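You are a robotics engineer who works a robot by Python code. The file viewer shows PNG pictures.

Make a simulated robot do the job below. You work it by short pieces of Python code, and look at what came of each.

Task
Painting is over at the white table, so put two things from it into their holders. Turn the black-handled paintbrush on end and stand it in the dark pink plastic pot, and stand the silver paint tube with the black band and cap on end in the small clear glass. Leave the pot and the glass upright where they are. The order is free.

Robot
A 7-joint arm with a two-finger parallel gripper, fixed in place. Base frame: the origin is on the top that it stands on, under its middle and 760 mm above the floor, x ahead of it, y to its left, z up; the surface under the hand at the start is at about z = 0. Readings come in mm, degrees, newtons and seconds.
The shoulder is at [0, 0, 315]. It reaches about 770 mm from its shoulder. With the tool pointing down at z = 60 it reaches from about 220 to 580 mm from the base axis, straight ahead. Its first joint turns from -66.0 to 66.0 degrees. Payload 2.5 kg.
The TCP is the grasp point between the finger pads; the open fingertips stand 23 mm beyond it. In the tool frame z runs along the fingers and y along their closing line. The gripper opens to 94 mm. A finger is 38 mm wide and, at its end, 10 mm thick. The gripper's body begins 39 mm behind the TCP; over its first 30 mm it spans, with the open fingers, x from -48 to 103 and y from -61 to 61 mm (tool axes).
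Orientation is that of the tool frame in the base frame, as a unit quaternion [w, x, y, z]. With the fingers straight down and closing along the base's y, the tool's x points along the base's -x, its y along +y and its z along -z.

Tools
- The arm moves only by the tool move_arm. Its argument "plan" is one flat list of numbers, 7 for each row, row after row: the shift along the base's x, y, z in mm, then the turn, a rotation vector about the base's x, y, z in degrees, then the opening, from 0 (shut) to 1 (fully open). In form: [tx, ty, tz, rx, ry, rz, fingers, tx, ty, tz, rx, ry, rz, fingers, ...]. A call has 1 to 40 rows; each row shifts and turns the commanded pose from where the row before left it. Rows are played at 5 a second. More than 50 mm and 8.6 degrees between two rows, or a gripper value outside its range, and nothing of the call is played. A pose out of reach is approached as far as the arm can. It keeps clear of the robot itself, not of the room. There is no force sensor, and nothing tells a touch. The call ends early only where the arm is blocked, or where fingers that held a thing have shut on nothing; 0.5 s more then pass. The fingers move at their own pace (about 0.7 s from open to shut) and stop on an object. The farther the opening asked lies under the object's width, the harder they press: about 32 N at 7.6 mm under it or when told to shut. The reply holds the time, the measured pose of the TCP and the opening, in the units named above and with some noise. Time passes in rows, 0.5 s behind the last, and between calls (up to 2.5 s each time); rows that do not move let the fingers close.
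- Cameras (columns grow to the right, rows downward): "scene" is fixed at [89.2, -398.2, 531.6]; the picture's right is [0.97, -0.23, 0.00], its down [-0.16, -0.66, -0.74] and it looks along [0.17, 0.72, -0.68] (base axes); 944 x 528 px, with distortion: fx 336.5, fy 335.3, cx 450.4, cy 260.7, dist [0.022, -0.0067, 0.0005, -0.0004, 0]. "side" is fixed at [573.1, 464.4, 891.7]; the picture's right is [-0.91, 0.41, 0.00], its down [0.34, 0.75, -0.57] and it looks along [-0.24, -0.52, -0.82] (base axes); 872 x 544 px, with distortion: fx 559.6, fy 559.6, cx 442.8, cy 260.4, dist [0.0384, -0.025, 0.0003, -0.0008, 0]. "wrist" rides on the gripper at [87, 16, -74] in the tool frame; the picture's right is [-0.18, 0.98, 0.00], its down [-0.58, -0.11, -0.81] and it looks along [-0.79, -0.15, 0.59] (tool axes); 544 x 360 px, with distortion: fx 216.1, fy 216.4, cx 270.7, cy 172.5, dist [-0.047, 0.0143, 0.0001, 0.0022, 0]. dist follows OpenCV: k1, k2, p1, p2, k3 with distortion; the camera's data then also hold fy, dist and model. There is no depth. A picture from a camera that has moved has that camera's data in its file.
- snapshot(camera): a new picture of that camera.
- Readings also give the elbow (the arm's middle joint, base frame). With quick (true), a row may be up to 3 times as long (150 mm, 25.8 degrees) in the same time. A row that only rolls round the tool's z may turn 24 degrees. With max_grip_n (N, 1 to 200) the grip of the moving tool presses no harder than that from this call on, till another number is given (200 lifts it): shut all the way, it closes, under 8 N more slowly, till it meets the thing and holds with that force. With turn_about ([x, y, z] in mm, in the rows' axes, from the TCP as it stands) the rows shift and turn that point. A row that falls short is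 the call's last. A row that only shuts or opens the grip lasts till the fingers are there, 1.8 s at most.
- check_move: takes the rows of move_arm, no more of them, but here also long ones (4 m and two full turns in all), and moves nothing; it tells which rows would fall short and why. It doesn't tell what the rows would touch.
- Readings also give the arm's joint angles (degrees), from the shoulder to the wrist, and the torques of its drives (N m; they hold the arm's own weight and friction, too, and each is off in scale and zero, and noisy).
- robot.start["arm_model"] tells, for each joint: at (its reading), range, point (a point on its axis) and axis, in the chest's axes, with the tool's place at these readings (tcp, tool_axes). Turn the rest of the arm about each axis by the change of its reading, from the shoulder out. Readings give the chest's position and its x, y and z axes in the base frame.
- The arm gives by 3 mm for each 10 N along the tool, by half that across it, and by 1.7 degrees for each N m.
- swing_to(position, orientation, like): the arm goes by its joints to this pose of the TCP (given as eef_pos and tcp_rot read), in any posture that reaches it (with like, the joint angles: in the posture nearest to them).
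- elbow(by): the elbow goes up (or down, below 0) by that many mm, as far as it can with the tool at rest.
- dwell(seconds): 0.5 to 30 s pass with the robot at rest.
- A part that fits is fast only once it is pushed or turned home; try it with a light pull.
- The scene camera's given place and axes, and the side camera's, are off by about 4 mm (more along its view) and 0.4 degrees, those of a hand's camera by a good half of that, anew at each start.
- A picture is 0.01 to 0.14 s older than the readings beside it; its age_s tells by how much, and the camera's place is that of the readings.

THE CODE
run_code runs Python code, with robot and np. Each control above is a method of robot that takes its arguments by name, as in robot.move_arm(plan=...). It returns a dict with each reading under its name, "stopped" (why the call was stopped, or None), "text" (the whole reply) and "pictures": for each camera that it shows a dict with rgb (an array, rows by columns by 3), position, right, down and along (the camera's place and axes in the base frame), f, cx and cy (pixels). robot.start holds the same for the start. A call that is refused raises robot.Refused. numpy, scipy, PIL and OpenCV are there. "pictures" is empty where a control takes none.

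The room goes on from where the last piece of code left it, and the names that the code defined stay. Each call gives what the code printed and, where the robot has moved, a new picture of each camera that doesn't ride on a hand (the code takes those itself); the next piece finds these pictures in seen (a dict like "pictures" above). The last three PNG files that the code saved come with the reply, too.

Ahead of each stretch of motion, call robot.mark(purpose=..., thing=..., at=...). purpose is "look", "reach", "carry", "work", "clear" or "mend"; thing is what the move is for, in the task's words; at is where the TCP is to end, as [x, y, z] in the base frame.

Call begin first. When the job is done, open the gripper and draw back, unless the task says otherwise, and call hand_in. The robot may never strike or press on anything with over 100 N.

Request:
begin()

```text
The code runs in /workdir/runs/start0.
clock: 0.0
eef_pos: [329.9, -79.2, 334.1]
tcp_rot: [0.0, 0.0, 1.0, 0.0]
opening: 94.0
joint angles: [11.8, 5.7, -1.7, 109.9, 0.2, 64.4, -13.6]
joint torques: [-0.13, -5.72, 0.05, -4.49, 0.01, 0.05, 0.06]
elbow: [55.4, -11.6, 609.3]
chest position: [0.0, 0.2, 315.5]
chest axes: [[1.0, 0.0, 0.0], [0.0, 1.0, 0.0], [0.0, 0.0, 1.0]]
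at 0 s; pictures: scene, side
```

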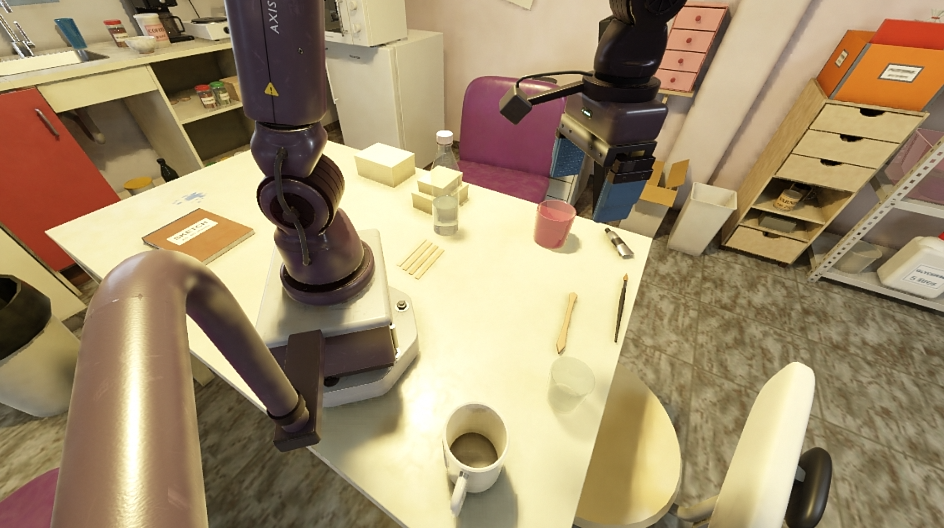

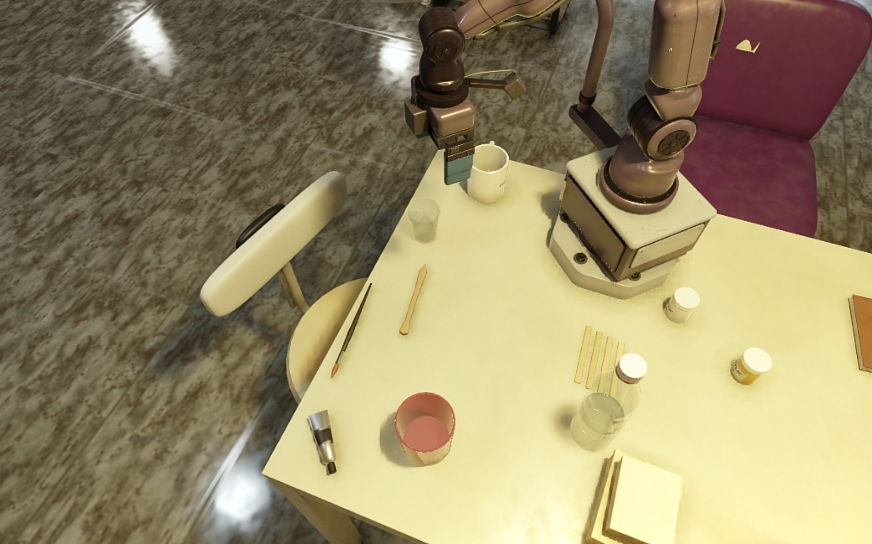

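```python
import cv2, json
from PIL import Image
s=robot.start
print(s.keys())
print(s['text'])
print(s['arm_model'])
for k,v in s['pictures'].items():
    print(k,{a:(b if a!='rgb' else b.shape) for a,b in v.items()})
print([m for m in dir(robot) if not m.startswith('_')])
def crop(p,box,sc,name):
    im=Image.fromarray(p['rgb']).crop(box)
    im=im.resize((im.width*sc,im.height*sc),Image.BICUBIC); im.save(name)
crop(s['pictures']['side'],(250,180,510,500),4,'a.png')
crop(s['pictures']['scene'],(490,180,690,440),5,'b.png')
w=robot.snapshot(camera='wrist')
print({a:(b if a!='rgb' else b.shape) for a,b in w['pictures']['wrist'].items()})
crop(w['pictures']['wrist'],(0,0,544,360),2,'c.png')
```

```text
dict_keys(['stopped', 'text', 'clock', 'eef_pos', 'tcp_rot', 'opening', 'joint angles', 'joint torques', 'elbow', 'chest position', 'chest axes', 'pictures', 'arm_model'])
clock: 0.0
eef_pos: [329.9, -79.2, 334.1]
tcp_rot: [0.0, 0.0, 1.0, 0.0]
opening: 94.0
joint angles: [11.8, 5.7, -1.7, 109.9, 0.2, 64.4, -13.6]
joint torques: [-0.13, -5.72, 0.05, -4.49, 0.01, 0.05, 0.06]
elbow: [55.4, -11.6, 609.3]
chest position: [0.0, 0.2, 315.5]
chest axes: [[1.0, 0.0, 0.0], [0.0, 1.0, 0.0], [0.0, 0.0, 1.0]]
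{'at': [11.85, 5.72, -1.72, 109.86, 0.19, 64.41, -13.64], 'range': [[-64.0, 64.0], [-84.0, 118.0], [-147.0, 147.0], [2.0, 147.0], [-164.0, 164.0], [-115.0, 115.0], [-172.0, 172.0]], 'point': [[0.0, 0.0, -115.0], [0.0, 0.0, 0.0], [8.8, -1.8, 89.6], [55.7, -12.5, 295.8], [151.4, -35.6, 279.0], [330.2, -79.0, 190.9], [330.2, -79.0, 126.9]], 'axis': [[0.0, 0.0, -1.0], [0.2053, 0.9787, 0.0], [0.0976, -0.0205, 0.995], [0.2344, 0.9721, -0.003], [0.8765, -0.2127, -0.4318], [0.2358, 0.9718, 0.0], [0.0001, 0.0, -1.0]], 'slides': [False, False, False, False, False, False, False], 'tcp': [330.2, -79.0, 19.9], 'tool_axes': [[-1.0, 0.0, -0.0001], [0.0, 1.0, 0.0], [0.0001, 0.0, -1.0]]}
scene {'position': array([  89.2, -398.2,  531.6]), 'right': array([ 0.9734, -0.2292,  0.    ]), 'down': array([-0.1553, -0.6595, -0.7355]), 'along': array([ 0.1686,  0.7159, -0.6776]), 'f': 336.5, 'cx': 450.4, 'cy': 260.7, 'fy': 335.3, 'dist': array([ 0.022 , -0.0067,  0.0005, -0.0004,  0.    ]), 'model': 'radial', 'age_s': 0.037, 'rgb': (528, 944, 3)}
wrist {'position': array([243.1, -61.5, 408.4]), 'right': array([1.863e-01, 9.825e-01, 2.000e-04]), 'down': array([ 0.5821, -0.1105,  0.8056]), 'along': array([ 0.7915, -0.1499, -0.5925]), 'f': 216.1, 'cx': 270.7, 'cy': 172.5, 'fy': 216.4, 'dist': array([-0.047 ,  0.0143,  0.0001,  0.0022,  0.    ]), 'model': 'radial', 'age_s': 0.026, 'rgb': (360, 544, 3)}
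side {'position': array([573.1, 464.4, 891.7]), 'right': array([-0.912 ,  0.4102,  0.    ]), 'down': array([ 0.3361,  0.7473, -0.5732]), 'along': array([-0.2351, -0.5228, -0.8194]), 'f': 559.6, 'cx': 442.8, 'cy': 260.4, 'fy': 559.6, 'dist': array([ 0.0384, -0.025 ,  0.0003, -0.0008,  0.    ]), 'model': 'radial', 'age_s': 0.04, 'rgb': (544, 872, 3)}
['Refused', 'start']
{'position': array([243.1, -61.5, 408.4]), 'right': array([1.863e-01, 9.825e-01, 2.000e-04]), 'down': array([ 0.5821, -0.1105,  0.8056]), 'along': array([ 0.7915, -0.1499, -0.5925]), 'f': 216.1, 'cx': 270.7, 'cy': 172.5, 'fy': 216.4, 'dist': array([-0.047 ,  0.0143,  0.0001,  0.0022,  0.    ]), 'model': 'radial', 'age_s': 0.026, 'rgb': (360, 544, 3)}
at 0 s; pictures: a.png, b.png, c.png
```

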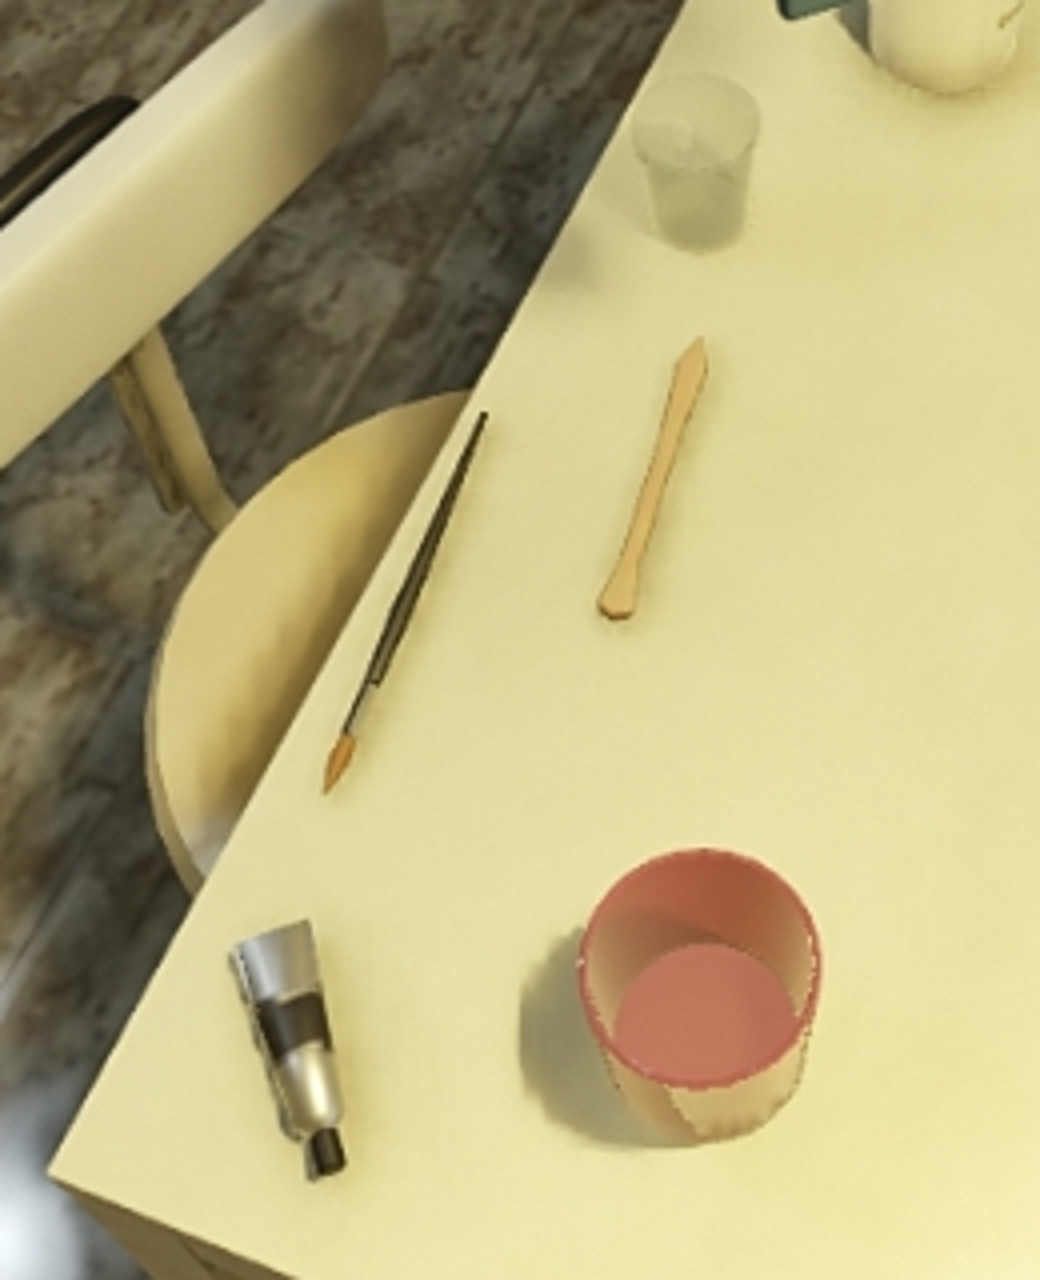

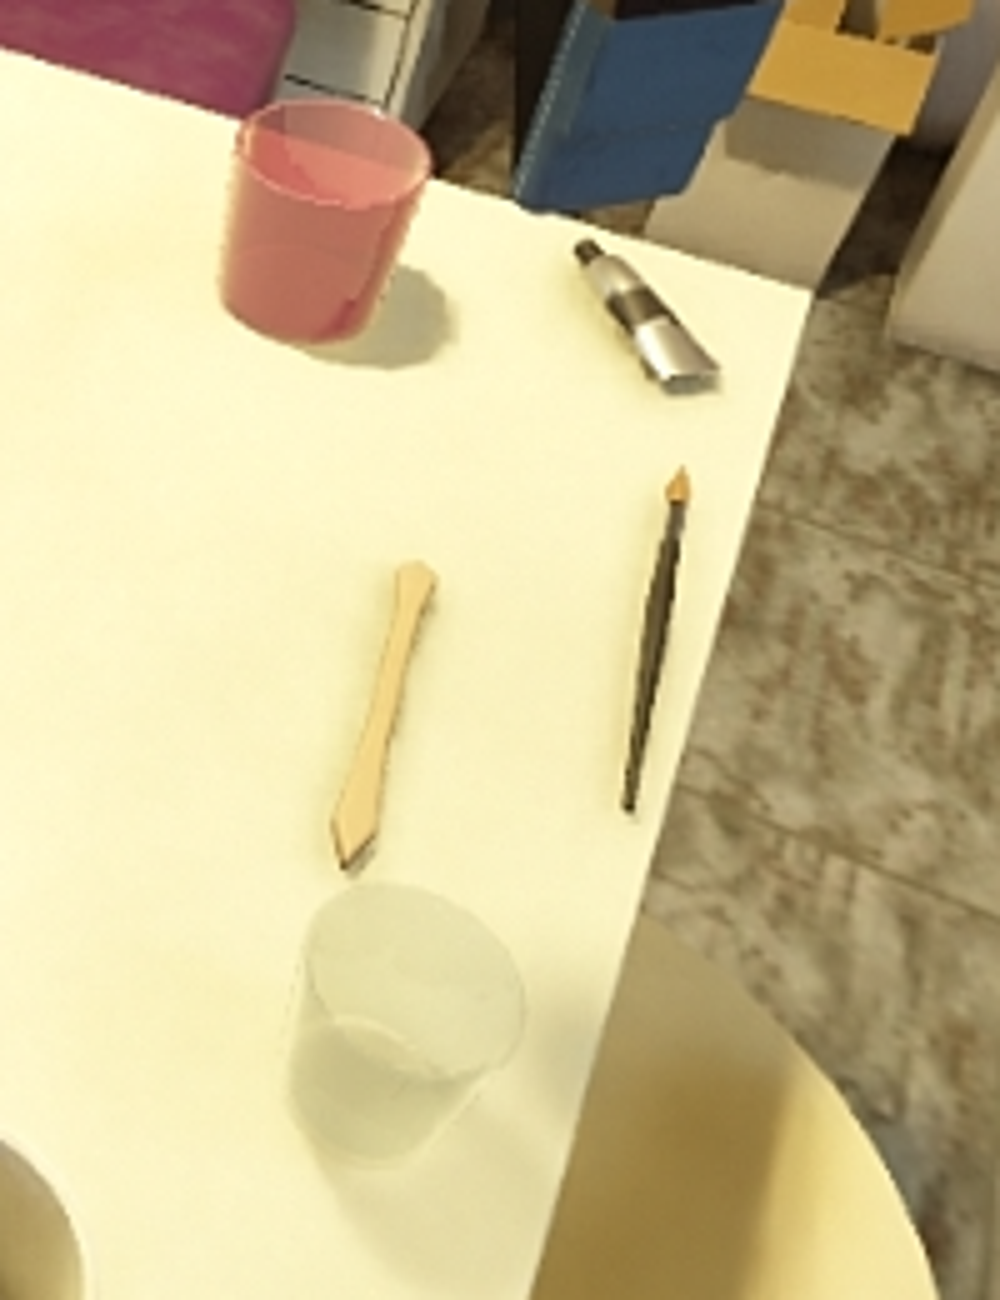

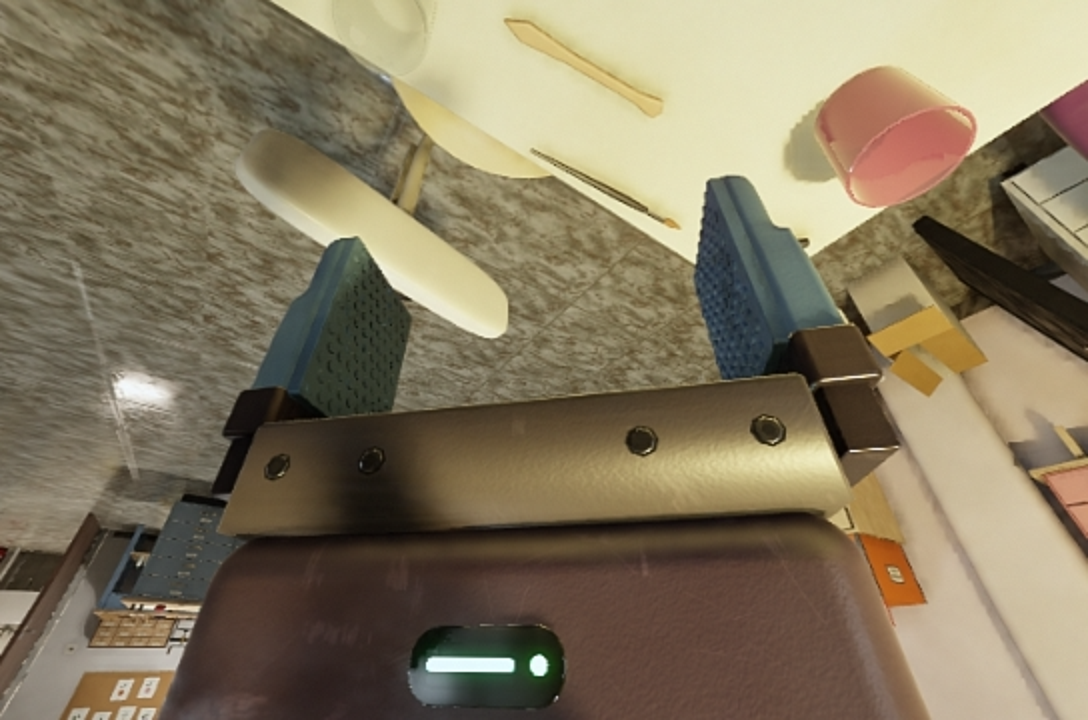

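```python
from scipy.spatial.transform import Rotation as R
from scipy.optimize import least_squares
np.set_printoptions(precision=1,suppress=True)
P0=s['pictures']
def Kd(p): return np.array([[p['f'],0,p['cx']],[0,p['fy'],p['cy']],[0,0,1.]]),np.array(p['dist'],float)
def Rm(p): return np.array([p['right'],p['down'],p['along']],float)
def ray(p,uv):
    K,d=Kd(p); x=cv2.undistortPoints(np.array([[uv]],float),K,d)[0,0]
    v=Rm(p).T@np.array([x[0],x[1],1]); return np.array(p['position'],float),v/np.linalg.norm(v)
def proj(p,X):
    X=np.atleast_2d(X).astype(float);K,d=Kd(p)
    c=(X-p['position'])@Rm(p).T
    return cv2.projectPoints(c,np.zeros(3),np.zeros(3),K,d)[0][:,0]
def onz(p,uv,z=0):
    o,v=ray(p,uv); return o+v*(z-o[2])/v[2]
def tri(lst):
    A=np.zeros((3,3));b=np.zeros(3);rs=[ray(p,uv) for p,uv in lst]
    for o,v in rs:
        M=np.eye(3)-np.outer(v,v);A+=M;b+=M@o
    X=np.linalg.solve(A,b)
    return X,np.array([np.linalg.norm(np.cross(X-o,v)) for o,v in rs])
def un(box,sc): return lambda u,v:(box[0]+(u+.5)/sc-.5,box[1]+(v+.5)/sc-.5)
A=un((250,180),4);B=un((490,180),5);C=un((0,0),2)
W0=w['pictures']['wrist']
pts={'brush tip':(A(326,795),B(683,465),C(681,229)),'brush end':(A(484,413),B(628,810),C(531,150)),
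'ferrule/hair':(A(346,736),B(677,503),C(665,221)),
'corner':(A(48,1172),B(812,290),C(777,265)),
'cap end':(A(328,1170),B(583,247),None),'crimpL':(A(232,948),B(719,370),None),'crimpR':(A(308,921),B(662,380),None),
'tool tip':(A(700,338),B(343,866),C(504,20)),'tool end':(A(614,615),B(418,561),C(661,107))}
for k,(a,b,c) in pts.items():
    l=[(P0['side'],a),(P0['scene'],b)]
    print(k,*tri(l), *(tri(l+[(W0,c)]) if c else ()))
    print('    ',onz(P0['side'],a,3),onz(P0['scene'],b,3),onz(W0,c,3) if c else '')
```

```text
brush tip [591.9  37.1  -0.8] [3.6 3.6] [592.1  37.5  -0.2] [3.7 3.6 0.9]
     [589.   41.4   3. ] [592.   32.8   3. ] [590.2  37.5   3. ]
brush end [ 465.  -117.5   -3. ] [3.3 3.3] [ 465.5 -116.5   -2.7] [3.3 3.6 1.6]
     [ 463.3 -111.3    3. ] [ 464. -122.    3.] [ 463.2 -114.3    3. ]
ferrule/hair [575.2  15.8   0. ] [2.7 2.7] [575.6  17.1   1. ] [2.7 3.4 2.1]
     [573.1  19.2   3. ] [575.4  12.5   3. ] [575.2  18.7   3. ]
corner [735.4 138.   -5.9] [3.6 3.6] [724.4 152.  -12.9] [15.7 22.2 37.6]
     [731.  143.7   3. ] [728.8 128.4   3. ] [670.4 162.4   3. ]
cap end [635.8 186.    3.6] [2.1 2.1]
     [634.1 187.1   3. ] [638.6 186.1   3. ] 
crimpL [645.1  86.8   2.4] [2.3 2.3]
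     [643.3  88.6   3. ] [647.   85.6   3. ] 
crimpR [614.8  87.7   1.6] [3.3 3.3]
     [612.1  90.5   3. ] [616.8  85.4   3. ] 
tool tip [ 353.6 -115.2   -4.4] [2.2 2.2] [ 353.9 -114.7   -4.5] [2.2 2.4 0.7]
     [ 353.7 -109.     3. ] [ 352.  -120.1    3. ] [ 352.1 -113.1    3. ]
tool end [448.9   9.9   0.7] [2.6 2.6] [448.   10.4  -0. ] [1.5 3.7 2.3]
     [447.1  12.6   3. ] [449.7   7.    3. ] [444.3  10.8   3. ]
at 0 s; pictures: none, as the robot has not moved
```

```python
def snap(cam,n=1):
    ps=[robot.snapshot(camera=cam) for i in range(n)]
    p=dict(ps[-1]['pictures'][cam])
    p['rgb']=np.mean([q['pictures'][cam]['rgb'].astype(float) for q in ps],0).round().astype(np.uint8)
    for k in ('position','right','down','along'): p[k]=np.mean([q['pictures'][cam][k] for q in ps],0)
    p['clock']=ps[-1].get('clock')
    return p
S0=snap('side',6);C0=snap('scene',6);W0=snap('wrist',6)
print(S0['clock'],W0['clock'],w.keys())
def tile(items,name):
    ims=[]
    for p,box,sc,*st in items:
        a=p['rgb'][box[1]:box[3],box[0]:box[2]].astype(float)
        if st:
            lo,hi=np.percentile(a,st[0],axis=(0,1)),np.percentile(a,99.5,axis=(0,1)); a=(a-lo)/(hi-lo)*255
        a=cv2.resize(a,None,fx=sc,fy=sc,interpolation=cv2.INTER_CUBIC).clip(0,255).astype(np.uint8);ims.append(a)
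    H=max(i.shape[0] for i in ims)
    Image.fromarray(np.hstack([np.pad(i,((0,H-i.shape[0]),(0,0),(0,0))) for i in ims])).save(name)
tile([(S0,(385,385,465,475),9),(C0,(525,190,585,260),12)],'a.png')
tile([(S0,(400,190,450,250),14,12),(C0,(540,350,600,420),12,1)],'b.png')
tile([(S0,(295,402,350,482),12),(C0,(597,220,642,265),16)],'c.png')
```

```text
None None dict_keys(['stopped', 'text', 'taken', 'pictures'])
at 0 s; pictures: a.png, b.png, c.png
```

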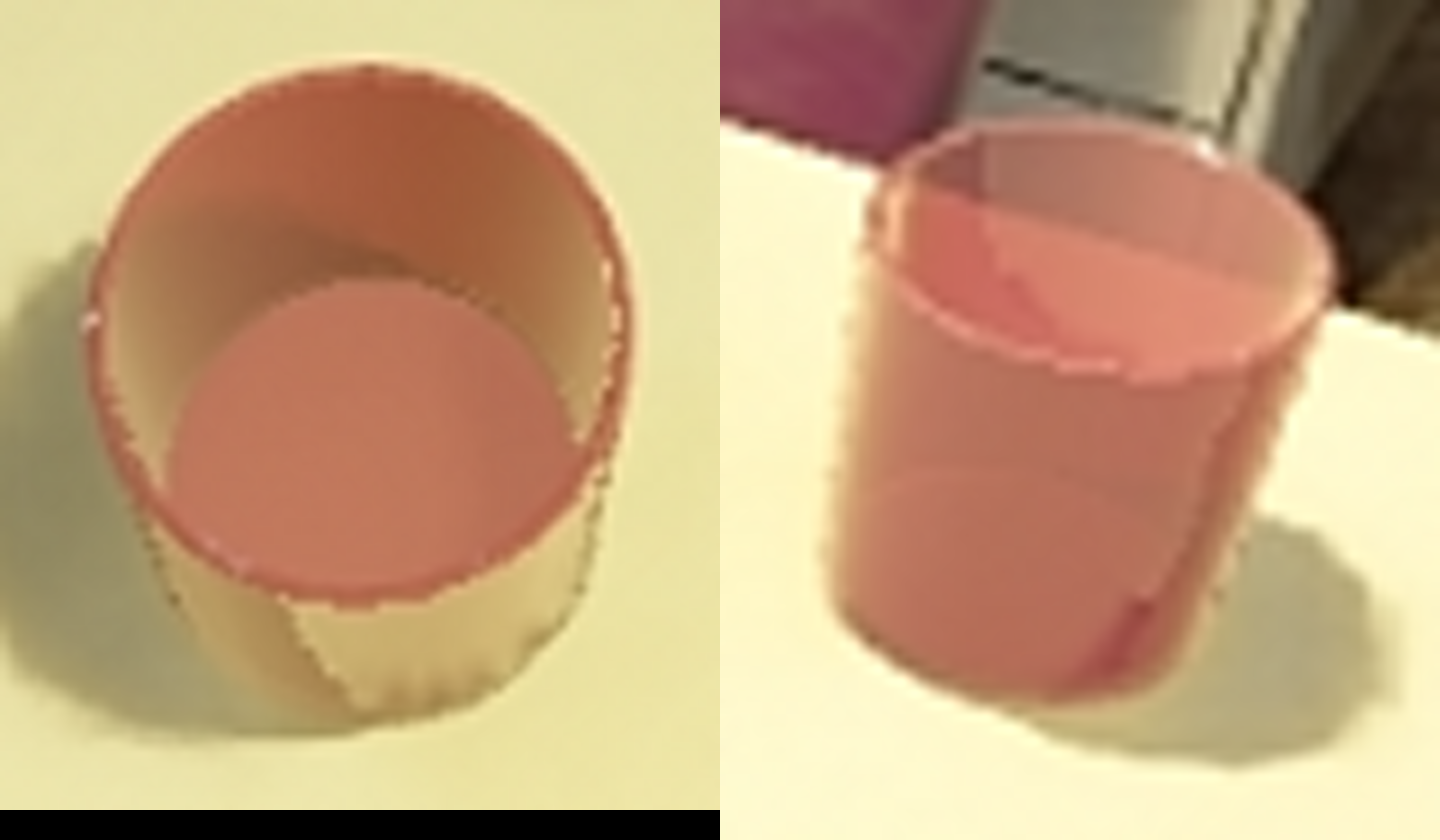

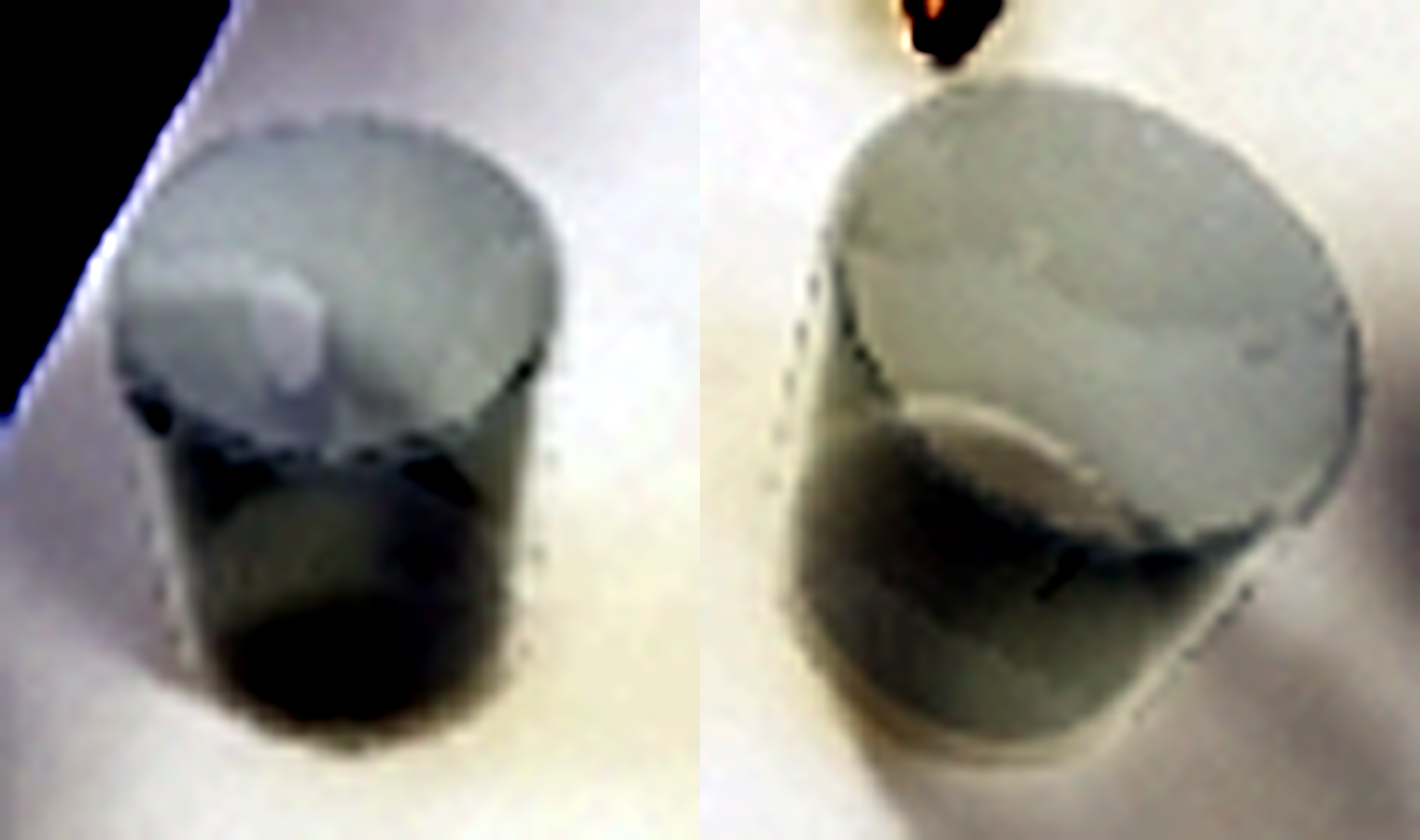

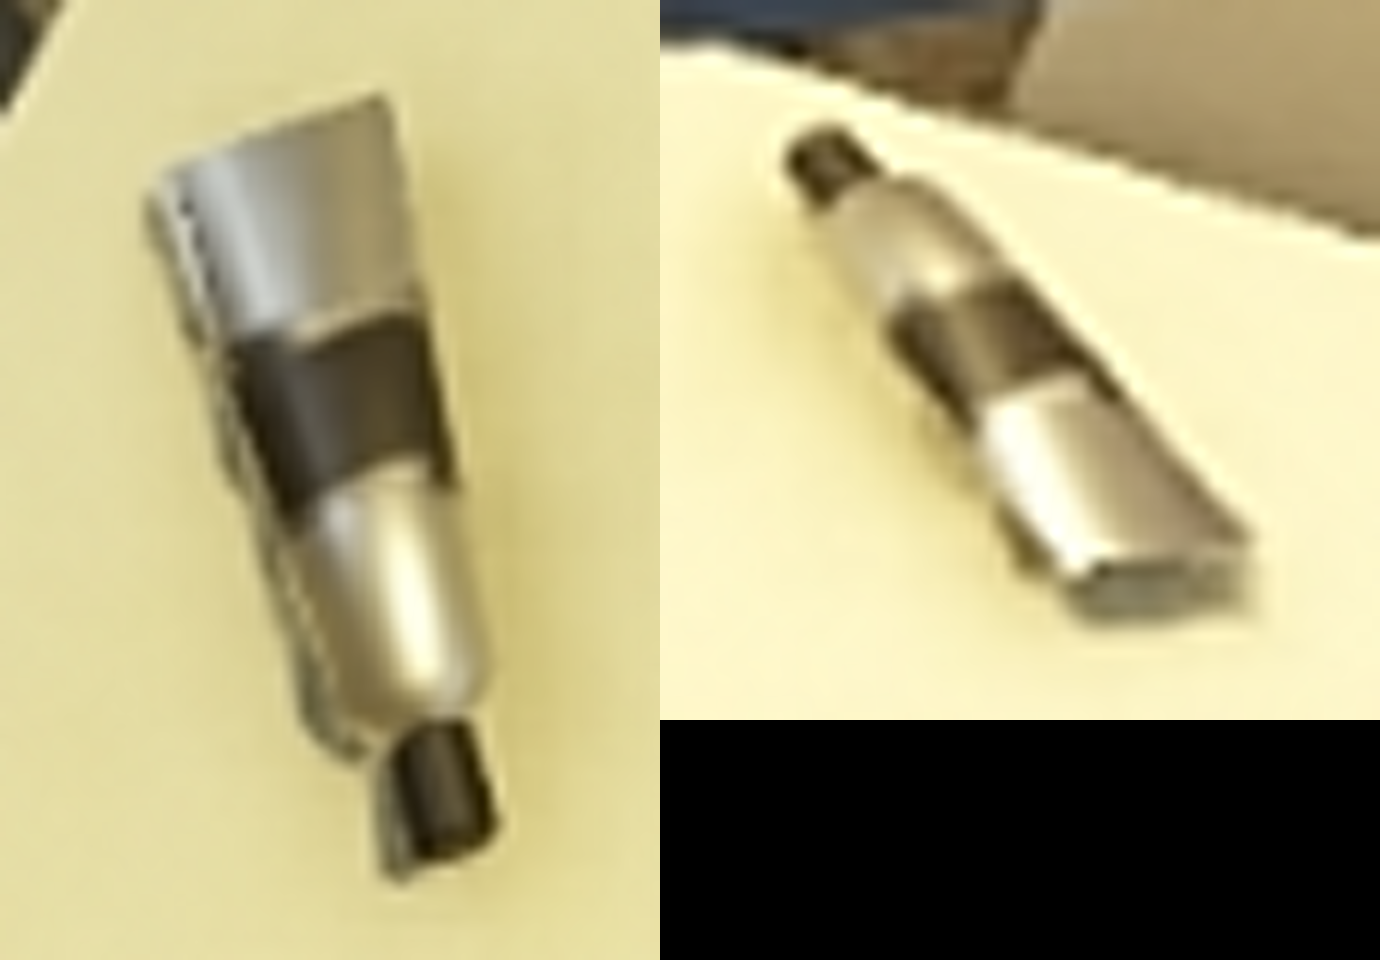

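```python
tile([(W0,(400,25,495,110),9),(W0,(158,0,228,50),9,25)],'a.png')
tile([(W0,(240,0,420,145),8)],'b.png')
tile([(S0,(320,255,440,385),7),(C0,(548,265,638,360),7)],'c.png')
```

```text
at 0 s; pictures: a.png, b.png, c.png
```

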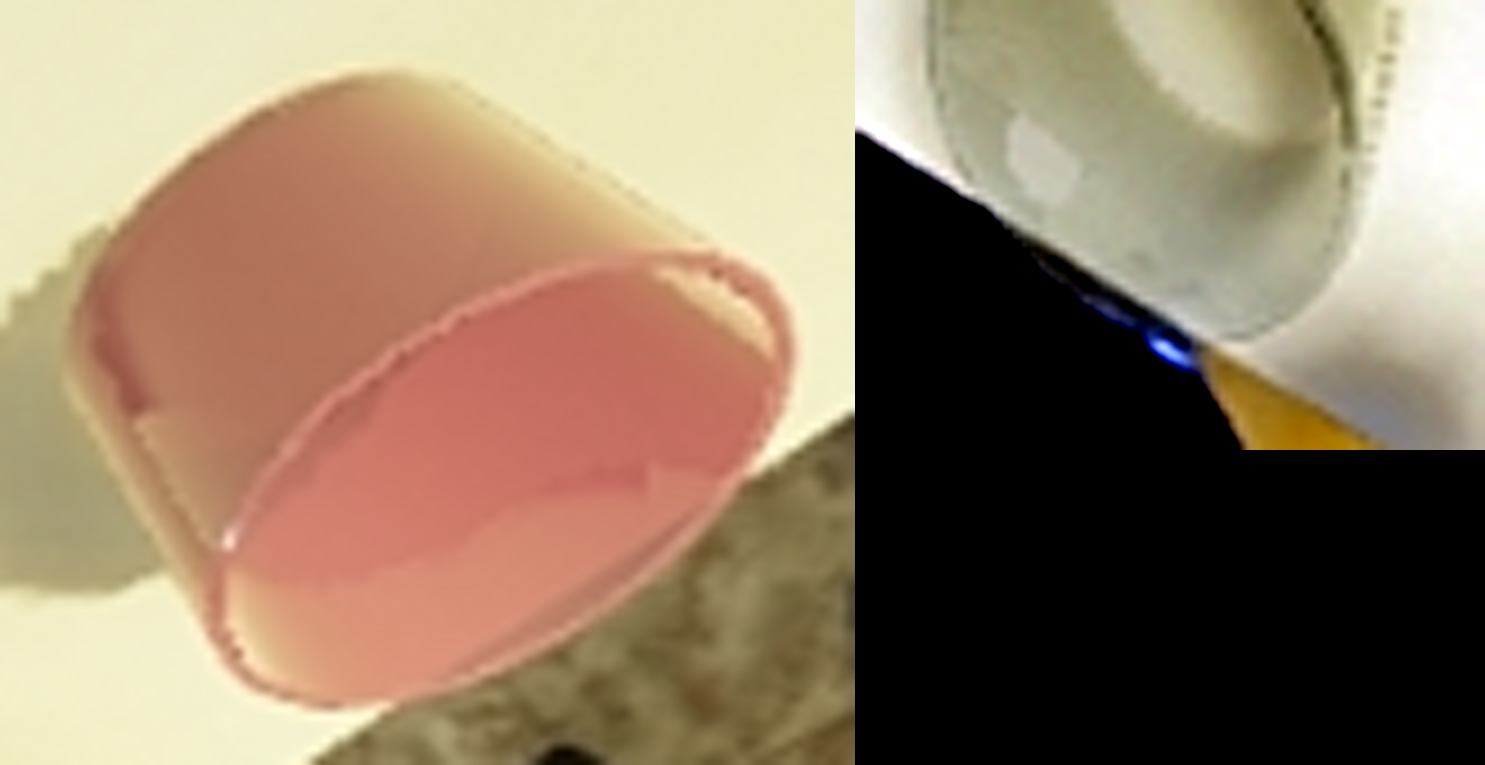

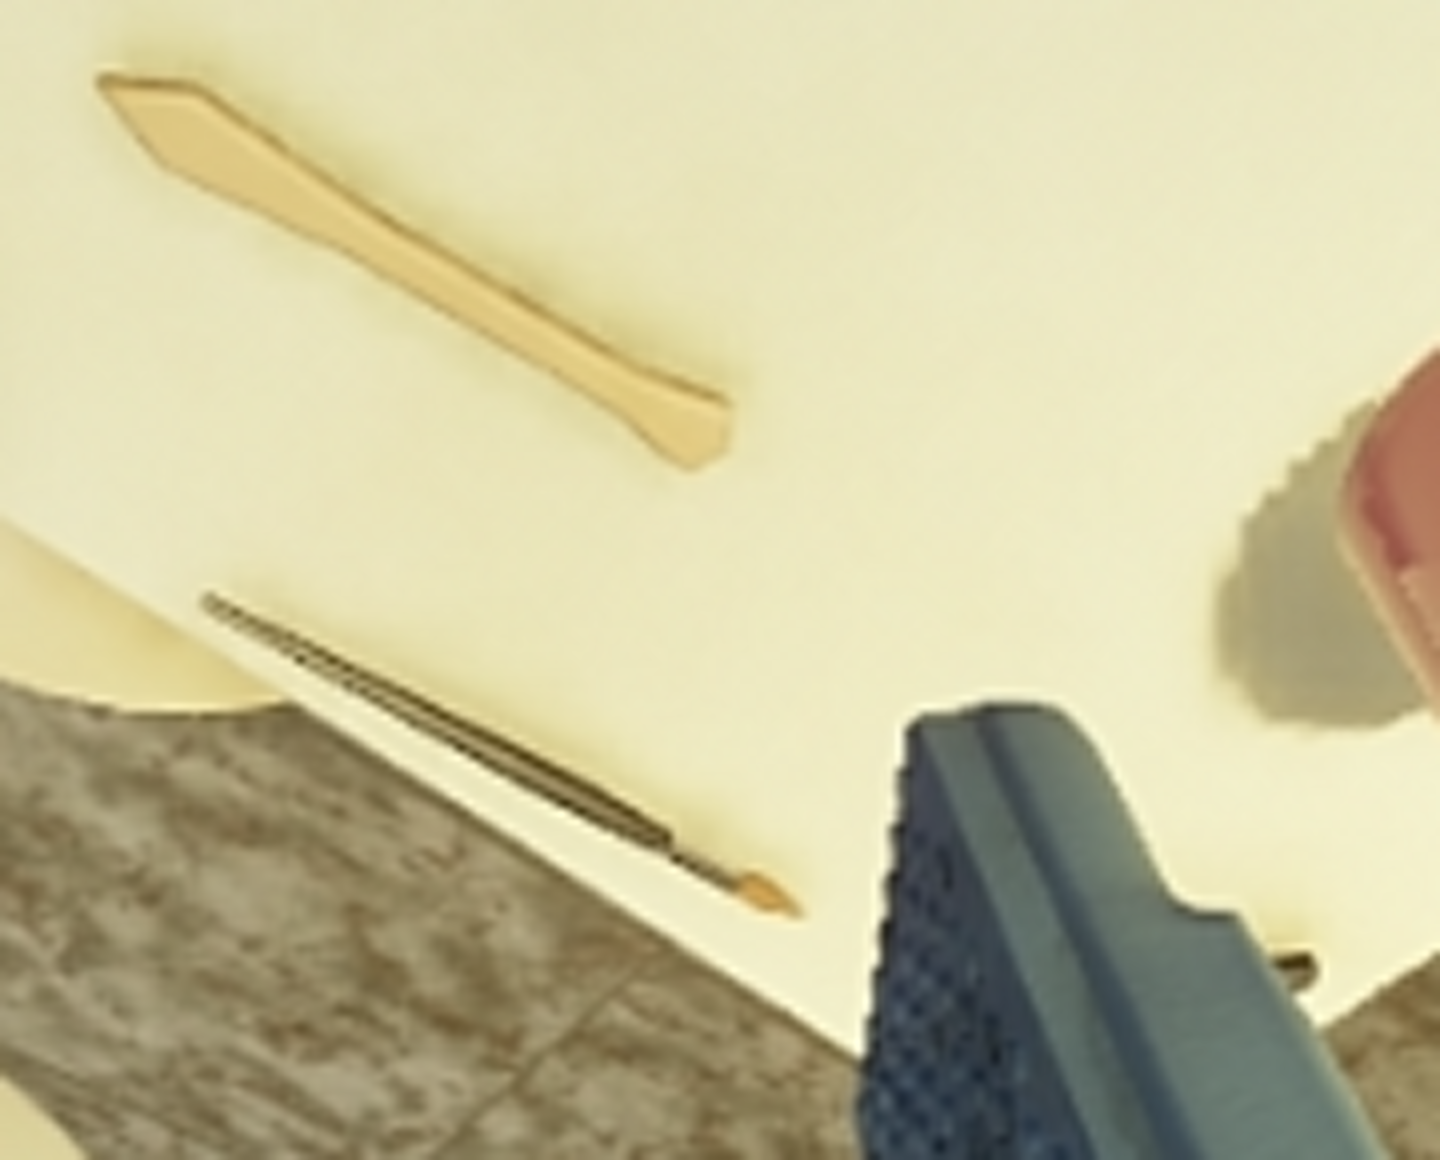

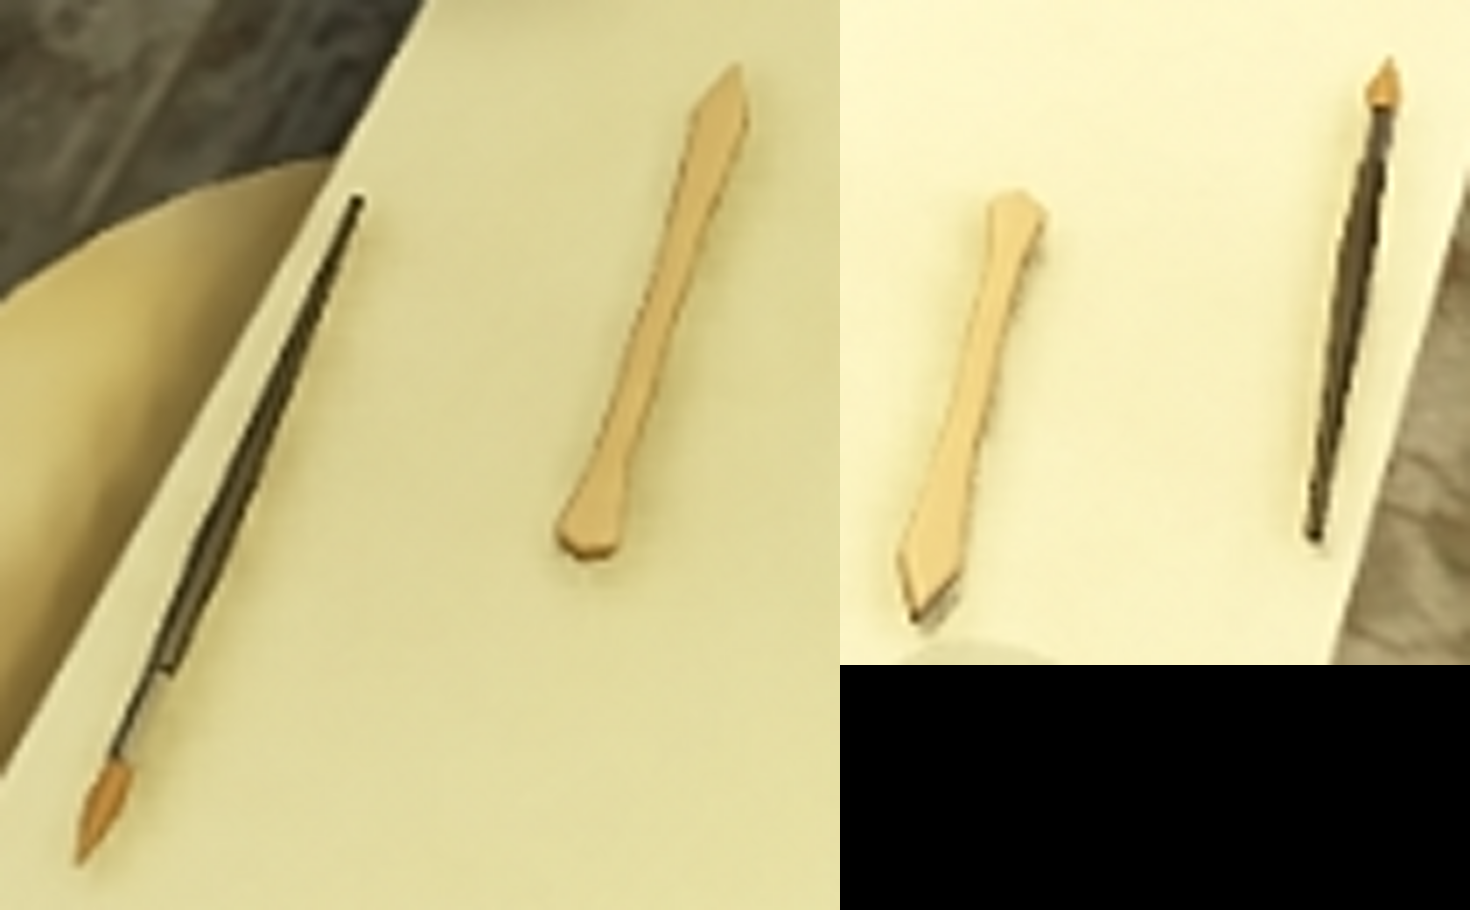

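```python
from scipy.ndimage import map_coordinates
def unx(box,sc,ox=0): return lambda u,v:(box[0]+(u-ox+.5)/sc-.5,box[1]+(v+.5)/sc-.5)
PIC={'S0':(S0,'side'),'C0':(C0,'scene'),'W0':(W0,'wrist')}
a=unx((320,255),7);b=unx((548,265),7,840);c=unx((240,0),8)
a2=unx((295,402),12);b2=unx((597,220),16,660)
PT={'btip':{'S0':a(77,867),'C0':b(1390,54),'W0':c(806,916)},
'bend':{'S0':a(358,198),'C0':b(1314,539),'W0':c(203,597)},
'bhair':{'S0':a(121,763),'C0':b(1383,109),'W0':c(740,882)},
'ttip':{'S0':a(739,62),'C0':b(917,612),'W0':c(97,82)},
'tl':{'S0':a(693,115),'C0':b(962,567),'W0':c(160,165)},
'tr':{'S0':a(750,118),'C0':b(900,548),'W0':c(198,90)},
'corner':{'S0':A(48,1172),'C0':B(812,290)},
'crL':{'S0':a2(160,170),'C0':b2(1254,540)},'crR':{'S0':a2(384,92),'C0':b2(1066,572)},
'cap':{'S0':a2(444,785),'C0':b2(835,172)}}
def L(f,l): return [f(*x) for x in l]
CI={'potrim':{'S0':L(unx((385,385),9),[(370,62),(250,88),(150,170),(86,310),(100,420),(160,525),(260,590),(360,608),(470,585),(570,510),(633,340),(605,210),(520,110)]),
 'C0':L(unx((525,190),12,720),[(868,210),(920,145),(1050,117),(1200,143),(1300,205),(1337,275),(1280,352),(1150,382),(1020,362),(910,295)]),
 'W0':L(unx((400,25),9),[(208,620),(250,690),(340,709),(500,668),(650,572),(760,455),(797,350),(760,272),(680,248),(540,266),(400,345),(280,450)])},
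'potbot':{'S0':L(unx((385,385),9),[(380,722),(480,695),(560,630),(280,705)]),'C0':L(unx((525,190),12,720),[(835,610),(930,675),(1060,712),(1160,690)]),'W0':L(unx((400,25),9),[(75,310),(150,192),(260,108),(380,68)])},
'glrim':{'S0':L(unx((400,190),14),[(350,115),(230,137),(150,205),(112,310),(170,410),(320,462),(460,425),(540,350),(562,280),(520,185),(440,130)]),
 'C0':L(unx((540,350),12,700),[(1020,76),(900,115),(832,230),(860,350),(960,465),(1100,545),(1220,555),(1320,500),(1363,385),(1320,265),(1220,158),(1120,98)]),
 'W0':L(unx((158,0),9,855),[(928,40),(950,150),(1230,341),(1310,300),(1358,200),(1355,100),(1312,10)])},
'glbot':{'S0':L(unx((400,190),14),[(355,752),(250,722),(470,715)]),'C0':L(unx((540,350),12,700),[(1010,768),(900,738),(810,650),(1100,745)])}}
def edgepts(p,u0,u1,n=12,hw=5):
    g=p['rgb'].astype(float).sum(2);u0=np.array(u0,float);u1=np.array(u1,float);d=(u1-u0)/np.linalg.norm(u1-u0);nn=np.array([-d[1],d[0]]);out=[]
    t=np.arange(-hw,hw+.01,.25)
    for f in np.linspace(0,1,n):
        c=u0+f*(u1-u0)
        pr=np.mean([map_coordinates(g,[(c[1]+k*d[1]+t*nn[1]),(c[0]+k*d[0]+t*nn[0])],order=1) for k in(-2,-1,0,1,2)],0)
        gr=np.abs(np.gradient(pr));i=gr.argmax();m=(np.abs(t-t[i])<=1.25);ww=np.maximum(gr[m]-.2*gr[i],0)
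        out.append(tuple(c+nn*(t[m]@ww/ww.sum())))
    return out
LN={'e1':{'S0':edgepts(S0,(265,468),(296,407),4)+edgepts(S0,(371,271),(433,157),6),'C0':edgepts(C0,(651,242),(620,355),6),'W0':edgepts(W0,(141,5),(172,24),3)+edgepts(W0,(285,93),(342,128),4)},
'e2':{'S0':edgepts(S0,(270,476),(430,538),6),'C0':edgepts(C0,(647,237),(625,230),3)+edgepts(C0,(530,203),(475,186),4),'W0':edgepts(W0,(412,124),(432,110),2)+edgepts(W0,(492,72),(538,43),4)}}
def corr(p,d):
    q=dict(p);M=Rm(p);M2=R.from_rotvec(np.radians(d[3:])).as_matrix().T@M
    q['position']=p['position']+M.T@d[:3];q['right'],q['down'],q['along']=M2;return q
def rays(p,uvs):
    K,d=Kd(p); x=cv2.undistortPoints(np.array(uvs,float).reshape(-1,1,2),K,d)[:,0]
    v=np.c_[x,np.ones(len(x))]@Rm(p);return v/np.linalg.norm(v,axis=1)[:,None]
th=np.linspace(0,2*np.pi,181)
def circ(c): return np.c_[c[0]+c[3]*np.cos(th),c[1]+c[3]*np.sin(th),np.full(len(th),c[2])]
def dcurve(U,uv):
    uv=np.array(uv);a=U[:-1];e=U[1:]-a;i=np.linalg.norm(uv[:,None]-(a+e/2)[None],axis=2).argmin(1)
    r=uv-a[i];return (r[:,0]*e[i,1]-r[:,1]*e[i,0])/np.linalg.norm(e[i],axis=1)
INIT={'potrim':[480,200,90,45],'potbot':[480,200,0,38],'glrim':[320,-210,70,30],'glbot':[320,-210,0,24]}
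def BA(ztsig=2.,extra=None):
    v={'side':np.zeros(6),'scene':np.zeros(6),'wrist':np.zeros(6),'zt':np.zeros(1)}
    for k,(p,cn) in PIC.items():
        if cn=='wrist': v['n'+k]=np.zeros(6)
    for k,o in PT.items(): v[k]=tri([(PIC[n][0],uv) for n,uv in o.items()])[0]
    for k in CI: v[k]=np.array(INIT[k],float)
    for k,o in LN.items():
        n0=list(o)[0];a=onz(PIC[n0][0],o[n0][0]);b=onz(PIC[n0][0],o[n0][-1]);an=np.arctan2(*(b-a)[1::-1]);v[k]=np.array([np.degrees(an),-np.sin(an)*a[0]+np.cos(an)*a[1]])
    keys=list(v);ix=np.cumsum([0]+[len(v[k]) for k in keys])
    def unp(x): return {k:x[ix[i]:ix[i+1]] for i,k in enumerate(keys)}
    def f(x,rep=False):
        v=unp(x);r={}
        cam={k:corr(p,v[cn]+(v['n'+k] if cn=='wrist' else 0)) for k,(p,cn) in PIC.items()}
        for cn,sc in(('side',1),('scene',1),('wrist',.55)): r[cn]=v[cn]/(sc*np.array([2.5,2.5,4.5,.27,.27,.27]))
        for k,(p,cn) in PIC.items():
            if cn=='wrist': r['n'+k]=v['n'+k]/np.array([.4,.4,.4,.08,.08,.08])
        r['zt']=np.r_[v['zt']/ztsig,(v['corner'][2]-v['zt'])/.5]
        for k,o in PT.items(): r[k]=np.concatenate([(proj(cam[n],v[k])[0]-uv)/.5 for n,uv in o.items()])
        for k,o in CI.items(): r[k]=np.concatenate([dcurve(proj(cam[n],circ(v[k])),uv)/.7 for n,uv in o.items()])
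        for a,b in(('potrim','potbot'),('glrim','glbot')): r[a+b]=np.r_[(v[a][:2]-v[b][:2])/.2,(v[b][2]-v['zt'])/.5]
        for k,o in LN.items():
            an=np.radians(v[k][0]);d=np.array([np.cos(an),np.sin(an),0]);p0=np.array([-d[1]*v[k][1],d[0]*v[k][1],v['zt'][0]]);rr=[]
            for n,uv in o.items():
                nn=np.cross(d,p0-cam[n]['position']);nn/=np.linalg.norm(nn);rr.append(rays(cam[n],uv)@nn*cam[n]['f']/.6)
            r[k]=np.concatenate(rr)
        if extra: r['x']=extra(v,cam)
        if rep: return v,r,cam
        return np.concatenate(list(r.values()))
    so=least_squares(f,np.concatenate([v[k] for k in keys]),loss='soft_l1',f_scale=2,x_scale='jac',max_nfev=40)
    v,r,cam=f(so.x,True);sd=unp(np.sqrt(np.diag(np.linalg.pinv(so.jac.T@so.jac))))
    for k in keys: print(k,np.round(v[k],2).tolist(),'sd',sd[k],'res %.1f'%np.abs(r[k]).max())
    for k in CI: INIT[k]=v[k]
    return v,cam
V,CAM=BA()
```

```text
side [-0.12, -0.57, -0.15, 0.16, -0.09, 0.07] sd [2.1 2.2 3.7 0.1 0.1 0.2] res 0.6
scene [-0.61, -1.9, 5.1, 0.16, -0.03, 0.05] sd [1.9 2.1 3.1 0.1 0.1 0.2] res 1.1
wrist [-0.55, 0.38, -0.29, -0.07, 0.01, -0.05] sd [1.3 1.2 1.8 0.1 0.1 0.1] res 0.5
zt [-1.29] sd [1.8] res 0.6
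nW0 [-0.05, 0.03, -0.01, -0.02, 0.0, -0.01] sd [0.4 0.4 0.4 0.1 0.1 0.1] res 0.2
btip [590.24, 37.43, 4.5] sd [2.4 1.9 2.1] res 0.6
bend [463.37, -116.01, 2.96] sd [2.2 1.8 2.2] res 0.5
bhair [572.59, 16.64, 5.86] sd [2.4 1.9 2.1] res 0.5
ttip [352.38, -113.88, 4.71] sd [2.  1.7 2.3] res 0.1
tl [369.89, -104.28, 3.26] sd [2.  1.8 2.4] res 1.1
tr [357.25, -95.02, 4.73] sd [2.  1.7 2.3] res 0.5
corner [732.69, 138.06, -1.22] sd [2.8 2.2 1.9] res 0.5
crL [642.22, 86.23, 9.36] sd [2.6 2.1 2.2] res 0.8
crR [612.14, 87.54, 8.14] sd [2.5 2.  2.2] res 0.2
cap [631.86, 178.44, 10.22] sd [2.5 2.1 2.3] res 0.5
potrim [483.22, 195.94, 83.67, 44.75] sd [2.  1.9 1.6 0.3] res 0.6
potbot [483.22, 195.93, -1.28, 39.6] sd [2.1 1.9 1.8 0.6] res 0.8
glrim [322.05, -188.08, 69.01, 31.09] sd [1.8 1.7 2.  0.3] res 1.3
glbot [322.05, -188.05, -1.34, 26.04] sd [1.8 1.7 1.9 0.9] res 0.5
e1 [-134.95, 421.9] sd [0.2 2.1] res 0.3
e2 [135.14, -615.55] sd [0.3 2.8] res 0.7
at 0 s; pictures: none, as the robot has not moved
```

```python
AM=s['arm_model'];Q0=np.array(AM['at']);RG=np.array(AM['range']);JP=np.array(AM['point']);JA=np.array(AM['axis']);JA=JA/np.linalg.norm(JA,axis=1)[:,None]
CH=np.array([0,0,315.])
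T0=R.from_matrix(np.array(AM['tool_axes']).T).as_matrix()
def rot(a,deg):
    t=np.radians(deg);a=np.array(a,float);a/=np.linalg.norm(a);K=np.array([[0,-a[2],a[1]],[a[2],0,-a[0]],[-a[1],a[0],0]]);return np.eye(3)+np.sin(t)*K+(1-np.cos(t))*K@K
def fk(q,full=False):
    M=np.eye(3);t=np.zeros(3);ps=[];ax=[]
    for i in range(7):
        ps.append(M@JP[i]+t+CH);ax.append(M@JA[i])
        Ri=rot(JA[i],q[i]-Q0[i]);t=M@(JP[i]-Ri@JP[i])+t;M=M@Ri
    p=M@np.array(AM['tcp'])+t+CH
    return (p,M@T0,np.array(ps),np.array(ax)) if full else (p,M@T0)
def rv(M): return R.from_matrix(M).as_rotvec(degrees=True)
for j4 in (2,5,10,15,20,30):
    q=Q0.copy();q[3]=j4;print(j4,np.linalg.norm(fk(q,1)[2][5]-CH))
def q2M(q): return R.from_quat([q[1],q[2],q[3],q[0]]).as_matrix()
def M2q(M): q=R.from_matrix(M).as_quat();return [q[3],q[0],q[1],q[2]]
cp=np.array(s['eef_pos'],float);cM=q2M(s['tcp_rot'])
def ori(head,pitch,roll=0,flip=False):
    # fingers lean toward heading by pitch; tool x toward heading/up (flip: away)
    M=rot([0,0,1],head)@rot([1,0,0],roll)@rot([0,1,0],-pitch)@np.diag([1,-1,-1.])
    return M@np.diag([-1,-1,1.]) if flip else M
def chk(wps,p=None,M=None):
    p=cp if p is None else p;M=cM if M is None else M;pl=[]
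    for a,b in wps:
        pl+=list(np.array(a)-p)+list(rv(b@M.T))+[.5];p=np.array(a,float);M=b
    return robot.check_move(plan=[float(x) for x in pl])
r=chk([((545,-17,80),ori(50.4,0)),((545,-17,24),ori(50.4,0))]);print(r)
for h,pi in((87,45),(70,45),(60,45),(60,60),(55,45),(50,45),(45,40)):
    M=ori(h,pi);g=np.array([628,110,10])-10*M[:,2]
    print(h,pi,np.linalg.norm(g-171*M[:,2]-CH).round(),chk([((520,50,200),M),(g,M)])['text'])
```

```text
2 600.9288325829305
5 601.878945980258
10 602.5456130182538
15 602.0653002418416
20 600.4389219537056
30 593.7625281641576
{'stopped': None, 'text': 'every row is in reach', 'every row is in reach': '', 'pictures': {}}
87 45 646.0 would fall short: row 2 (row 2: the arm is stretched; short by 64.0 mm and 0.0 degrees; no clear posture reaches the last pose from here)
70 45 611.0 would fall short: row 2 (row 2: the arm is stretched; short by 8.0 mm and 0.0 degrees; no clear posture reaches the last pose from here; it does with the tool turned by [-7.0, -20.0, -21.0] degrees about the base axes)
60 45 591.0 every row is in reach
60 60 591.0 every row is in reach
55 45 582.0 every row is in reach
50 45 574.0 every row is in reach
45 40 571.0 every row is in reach
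at 0 s; pictures: scene, side
```

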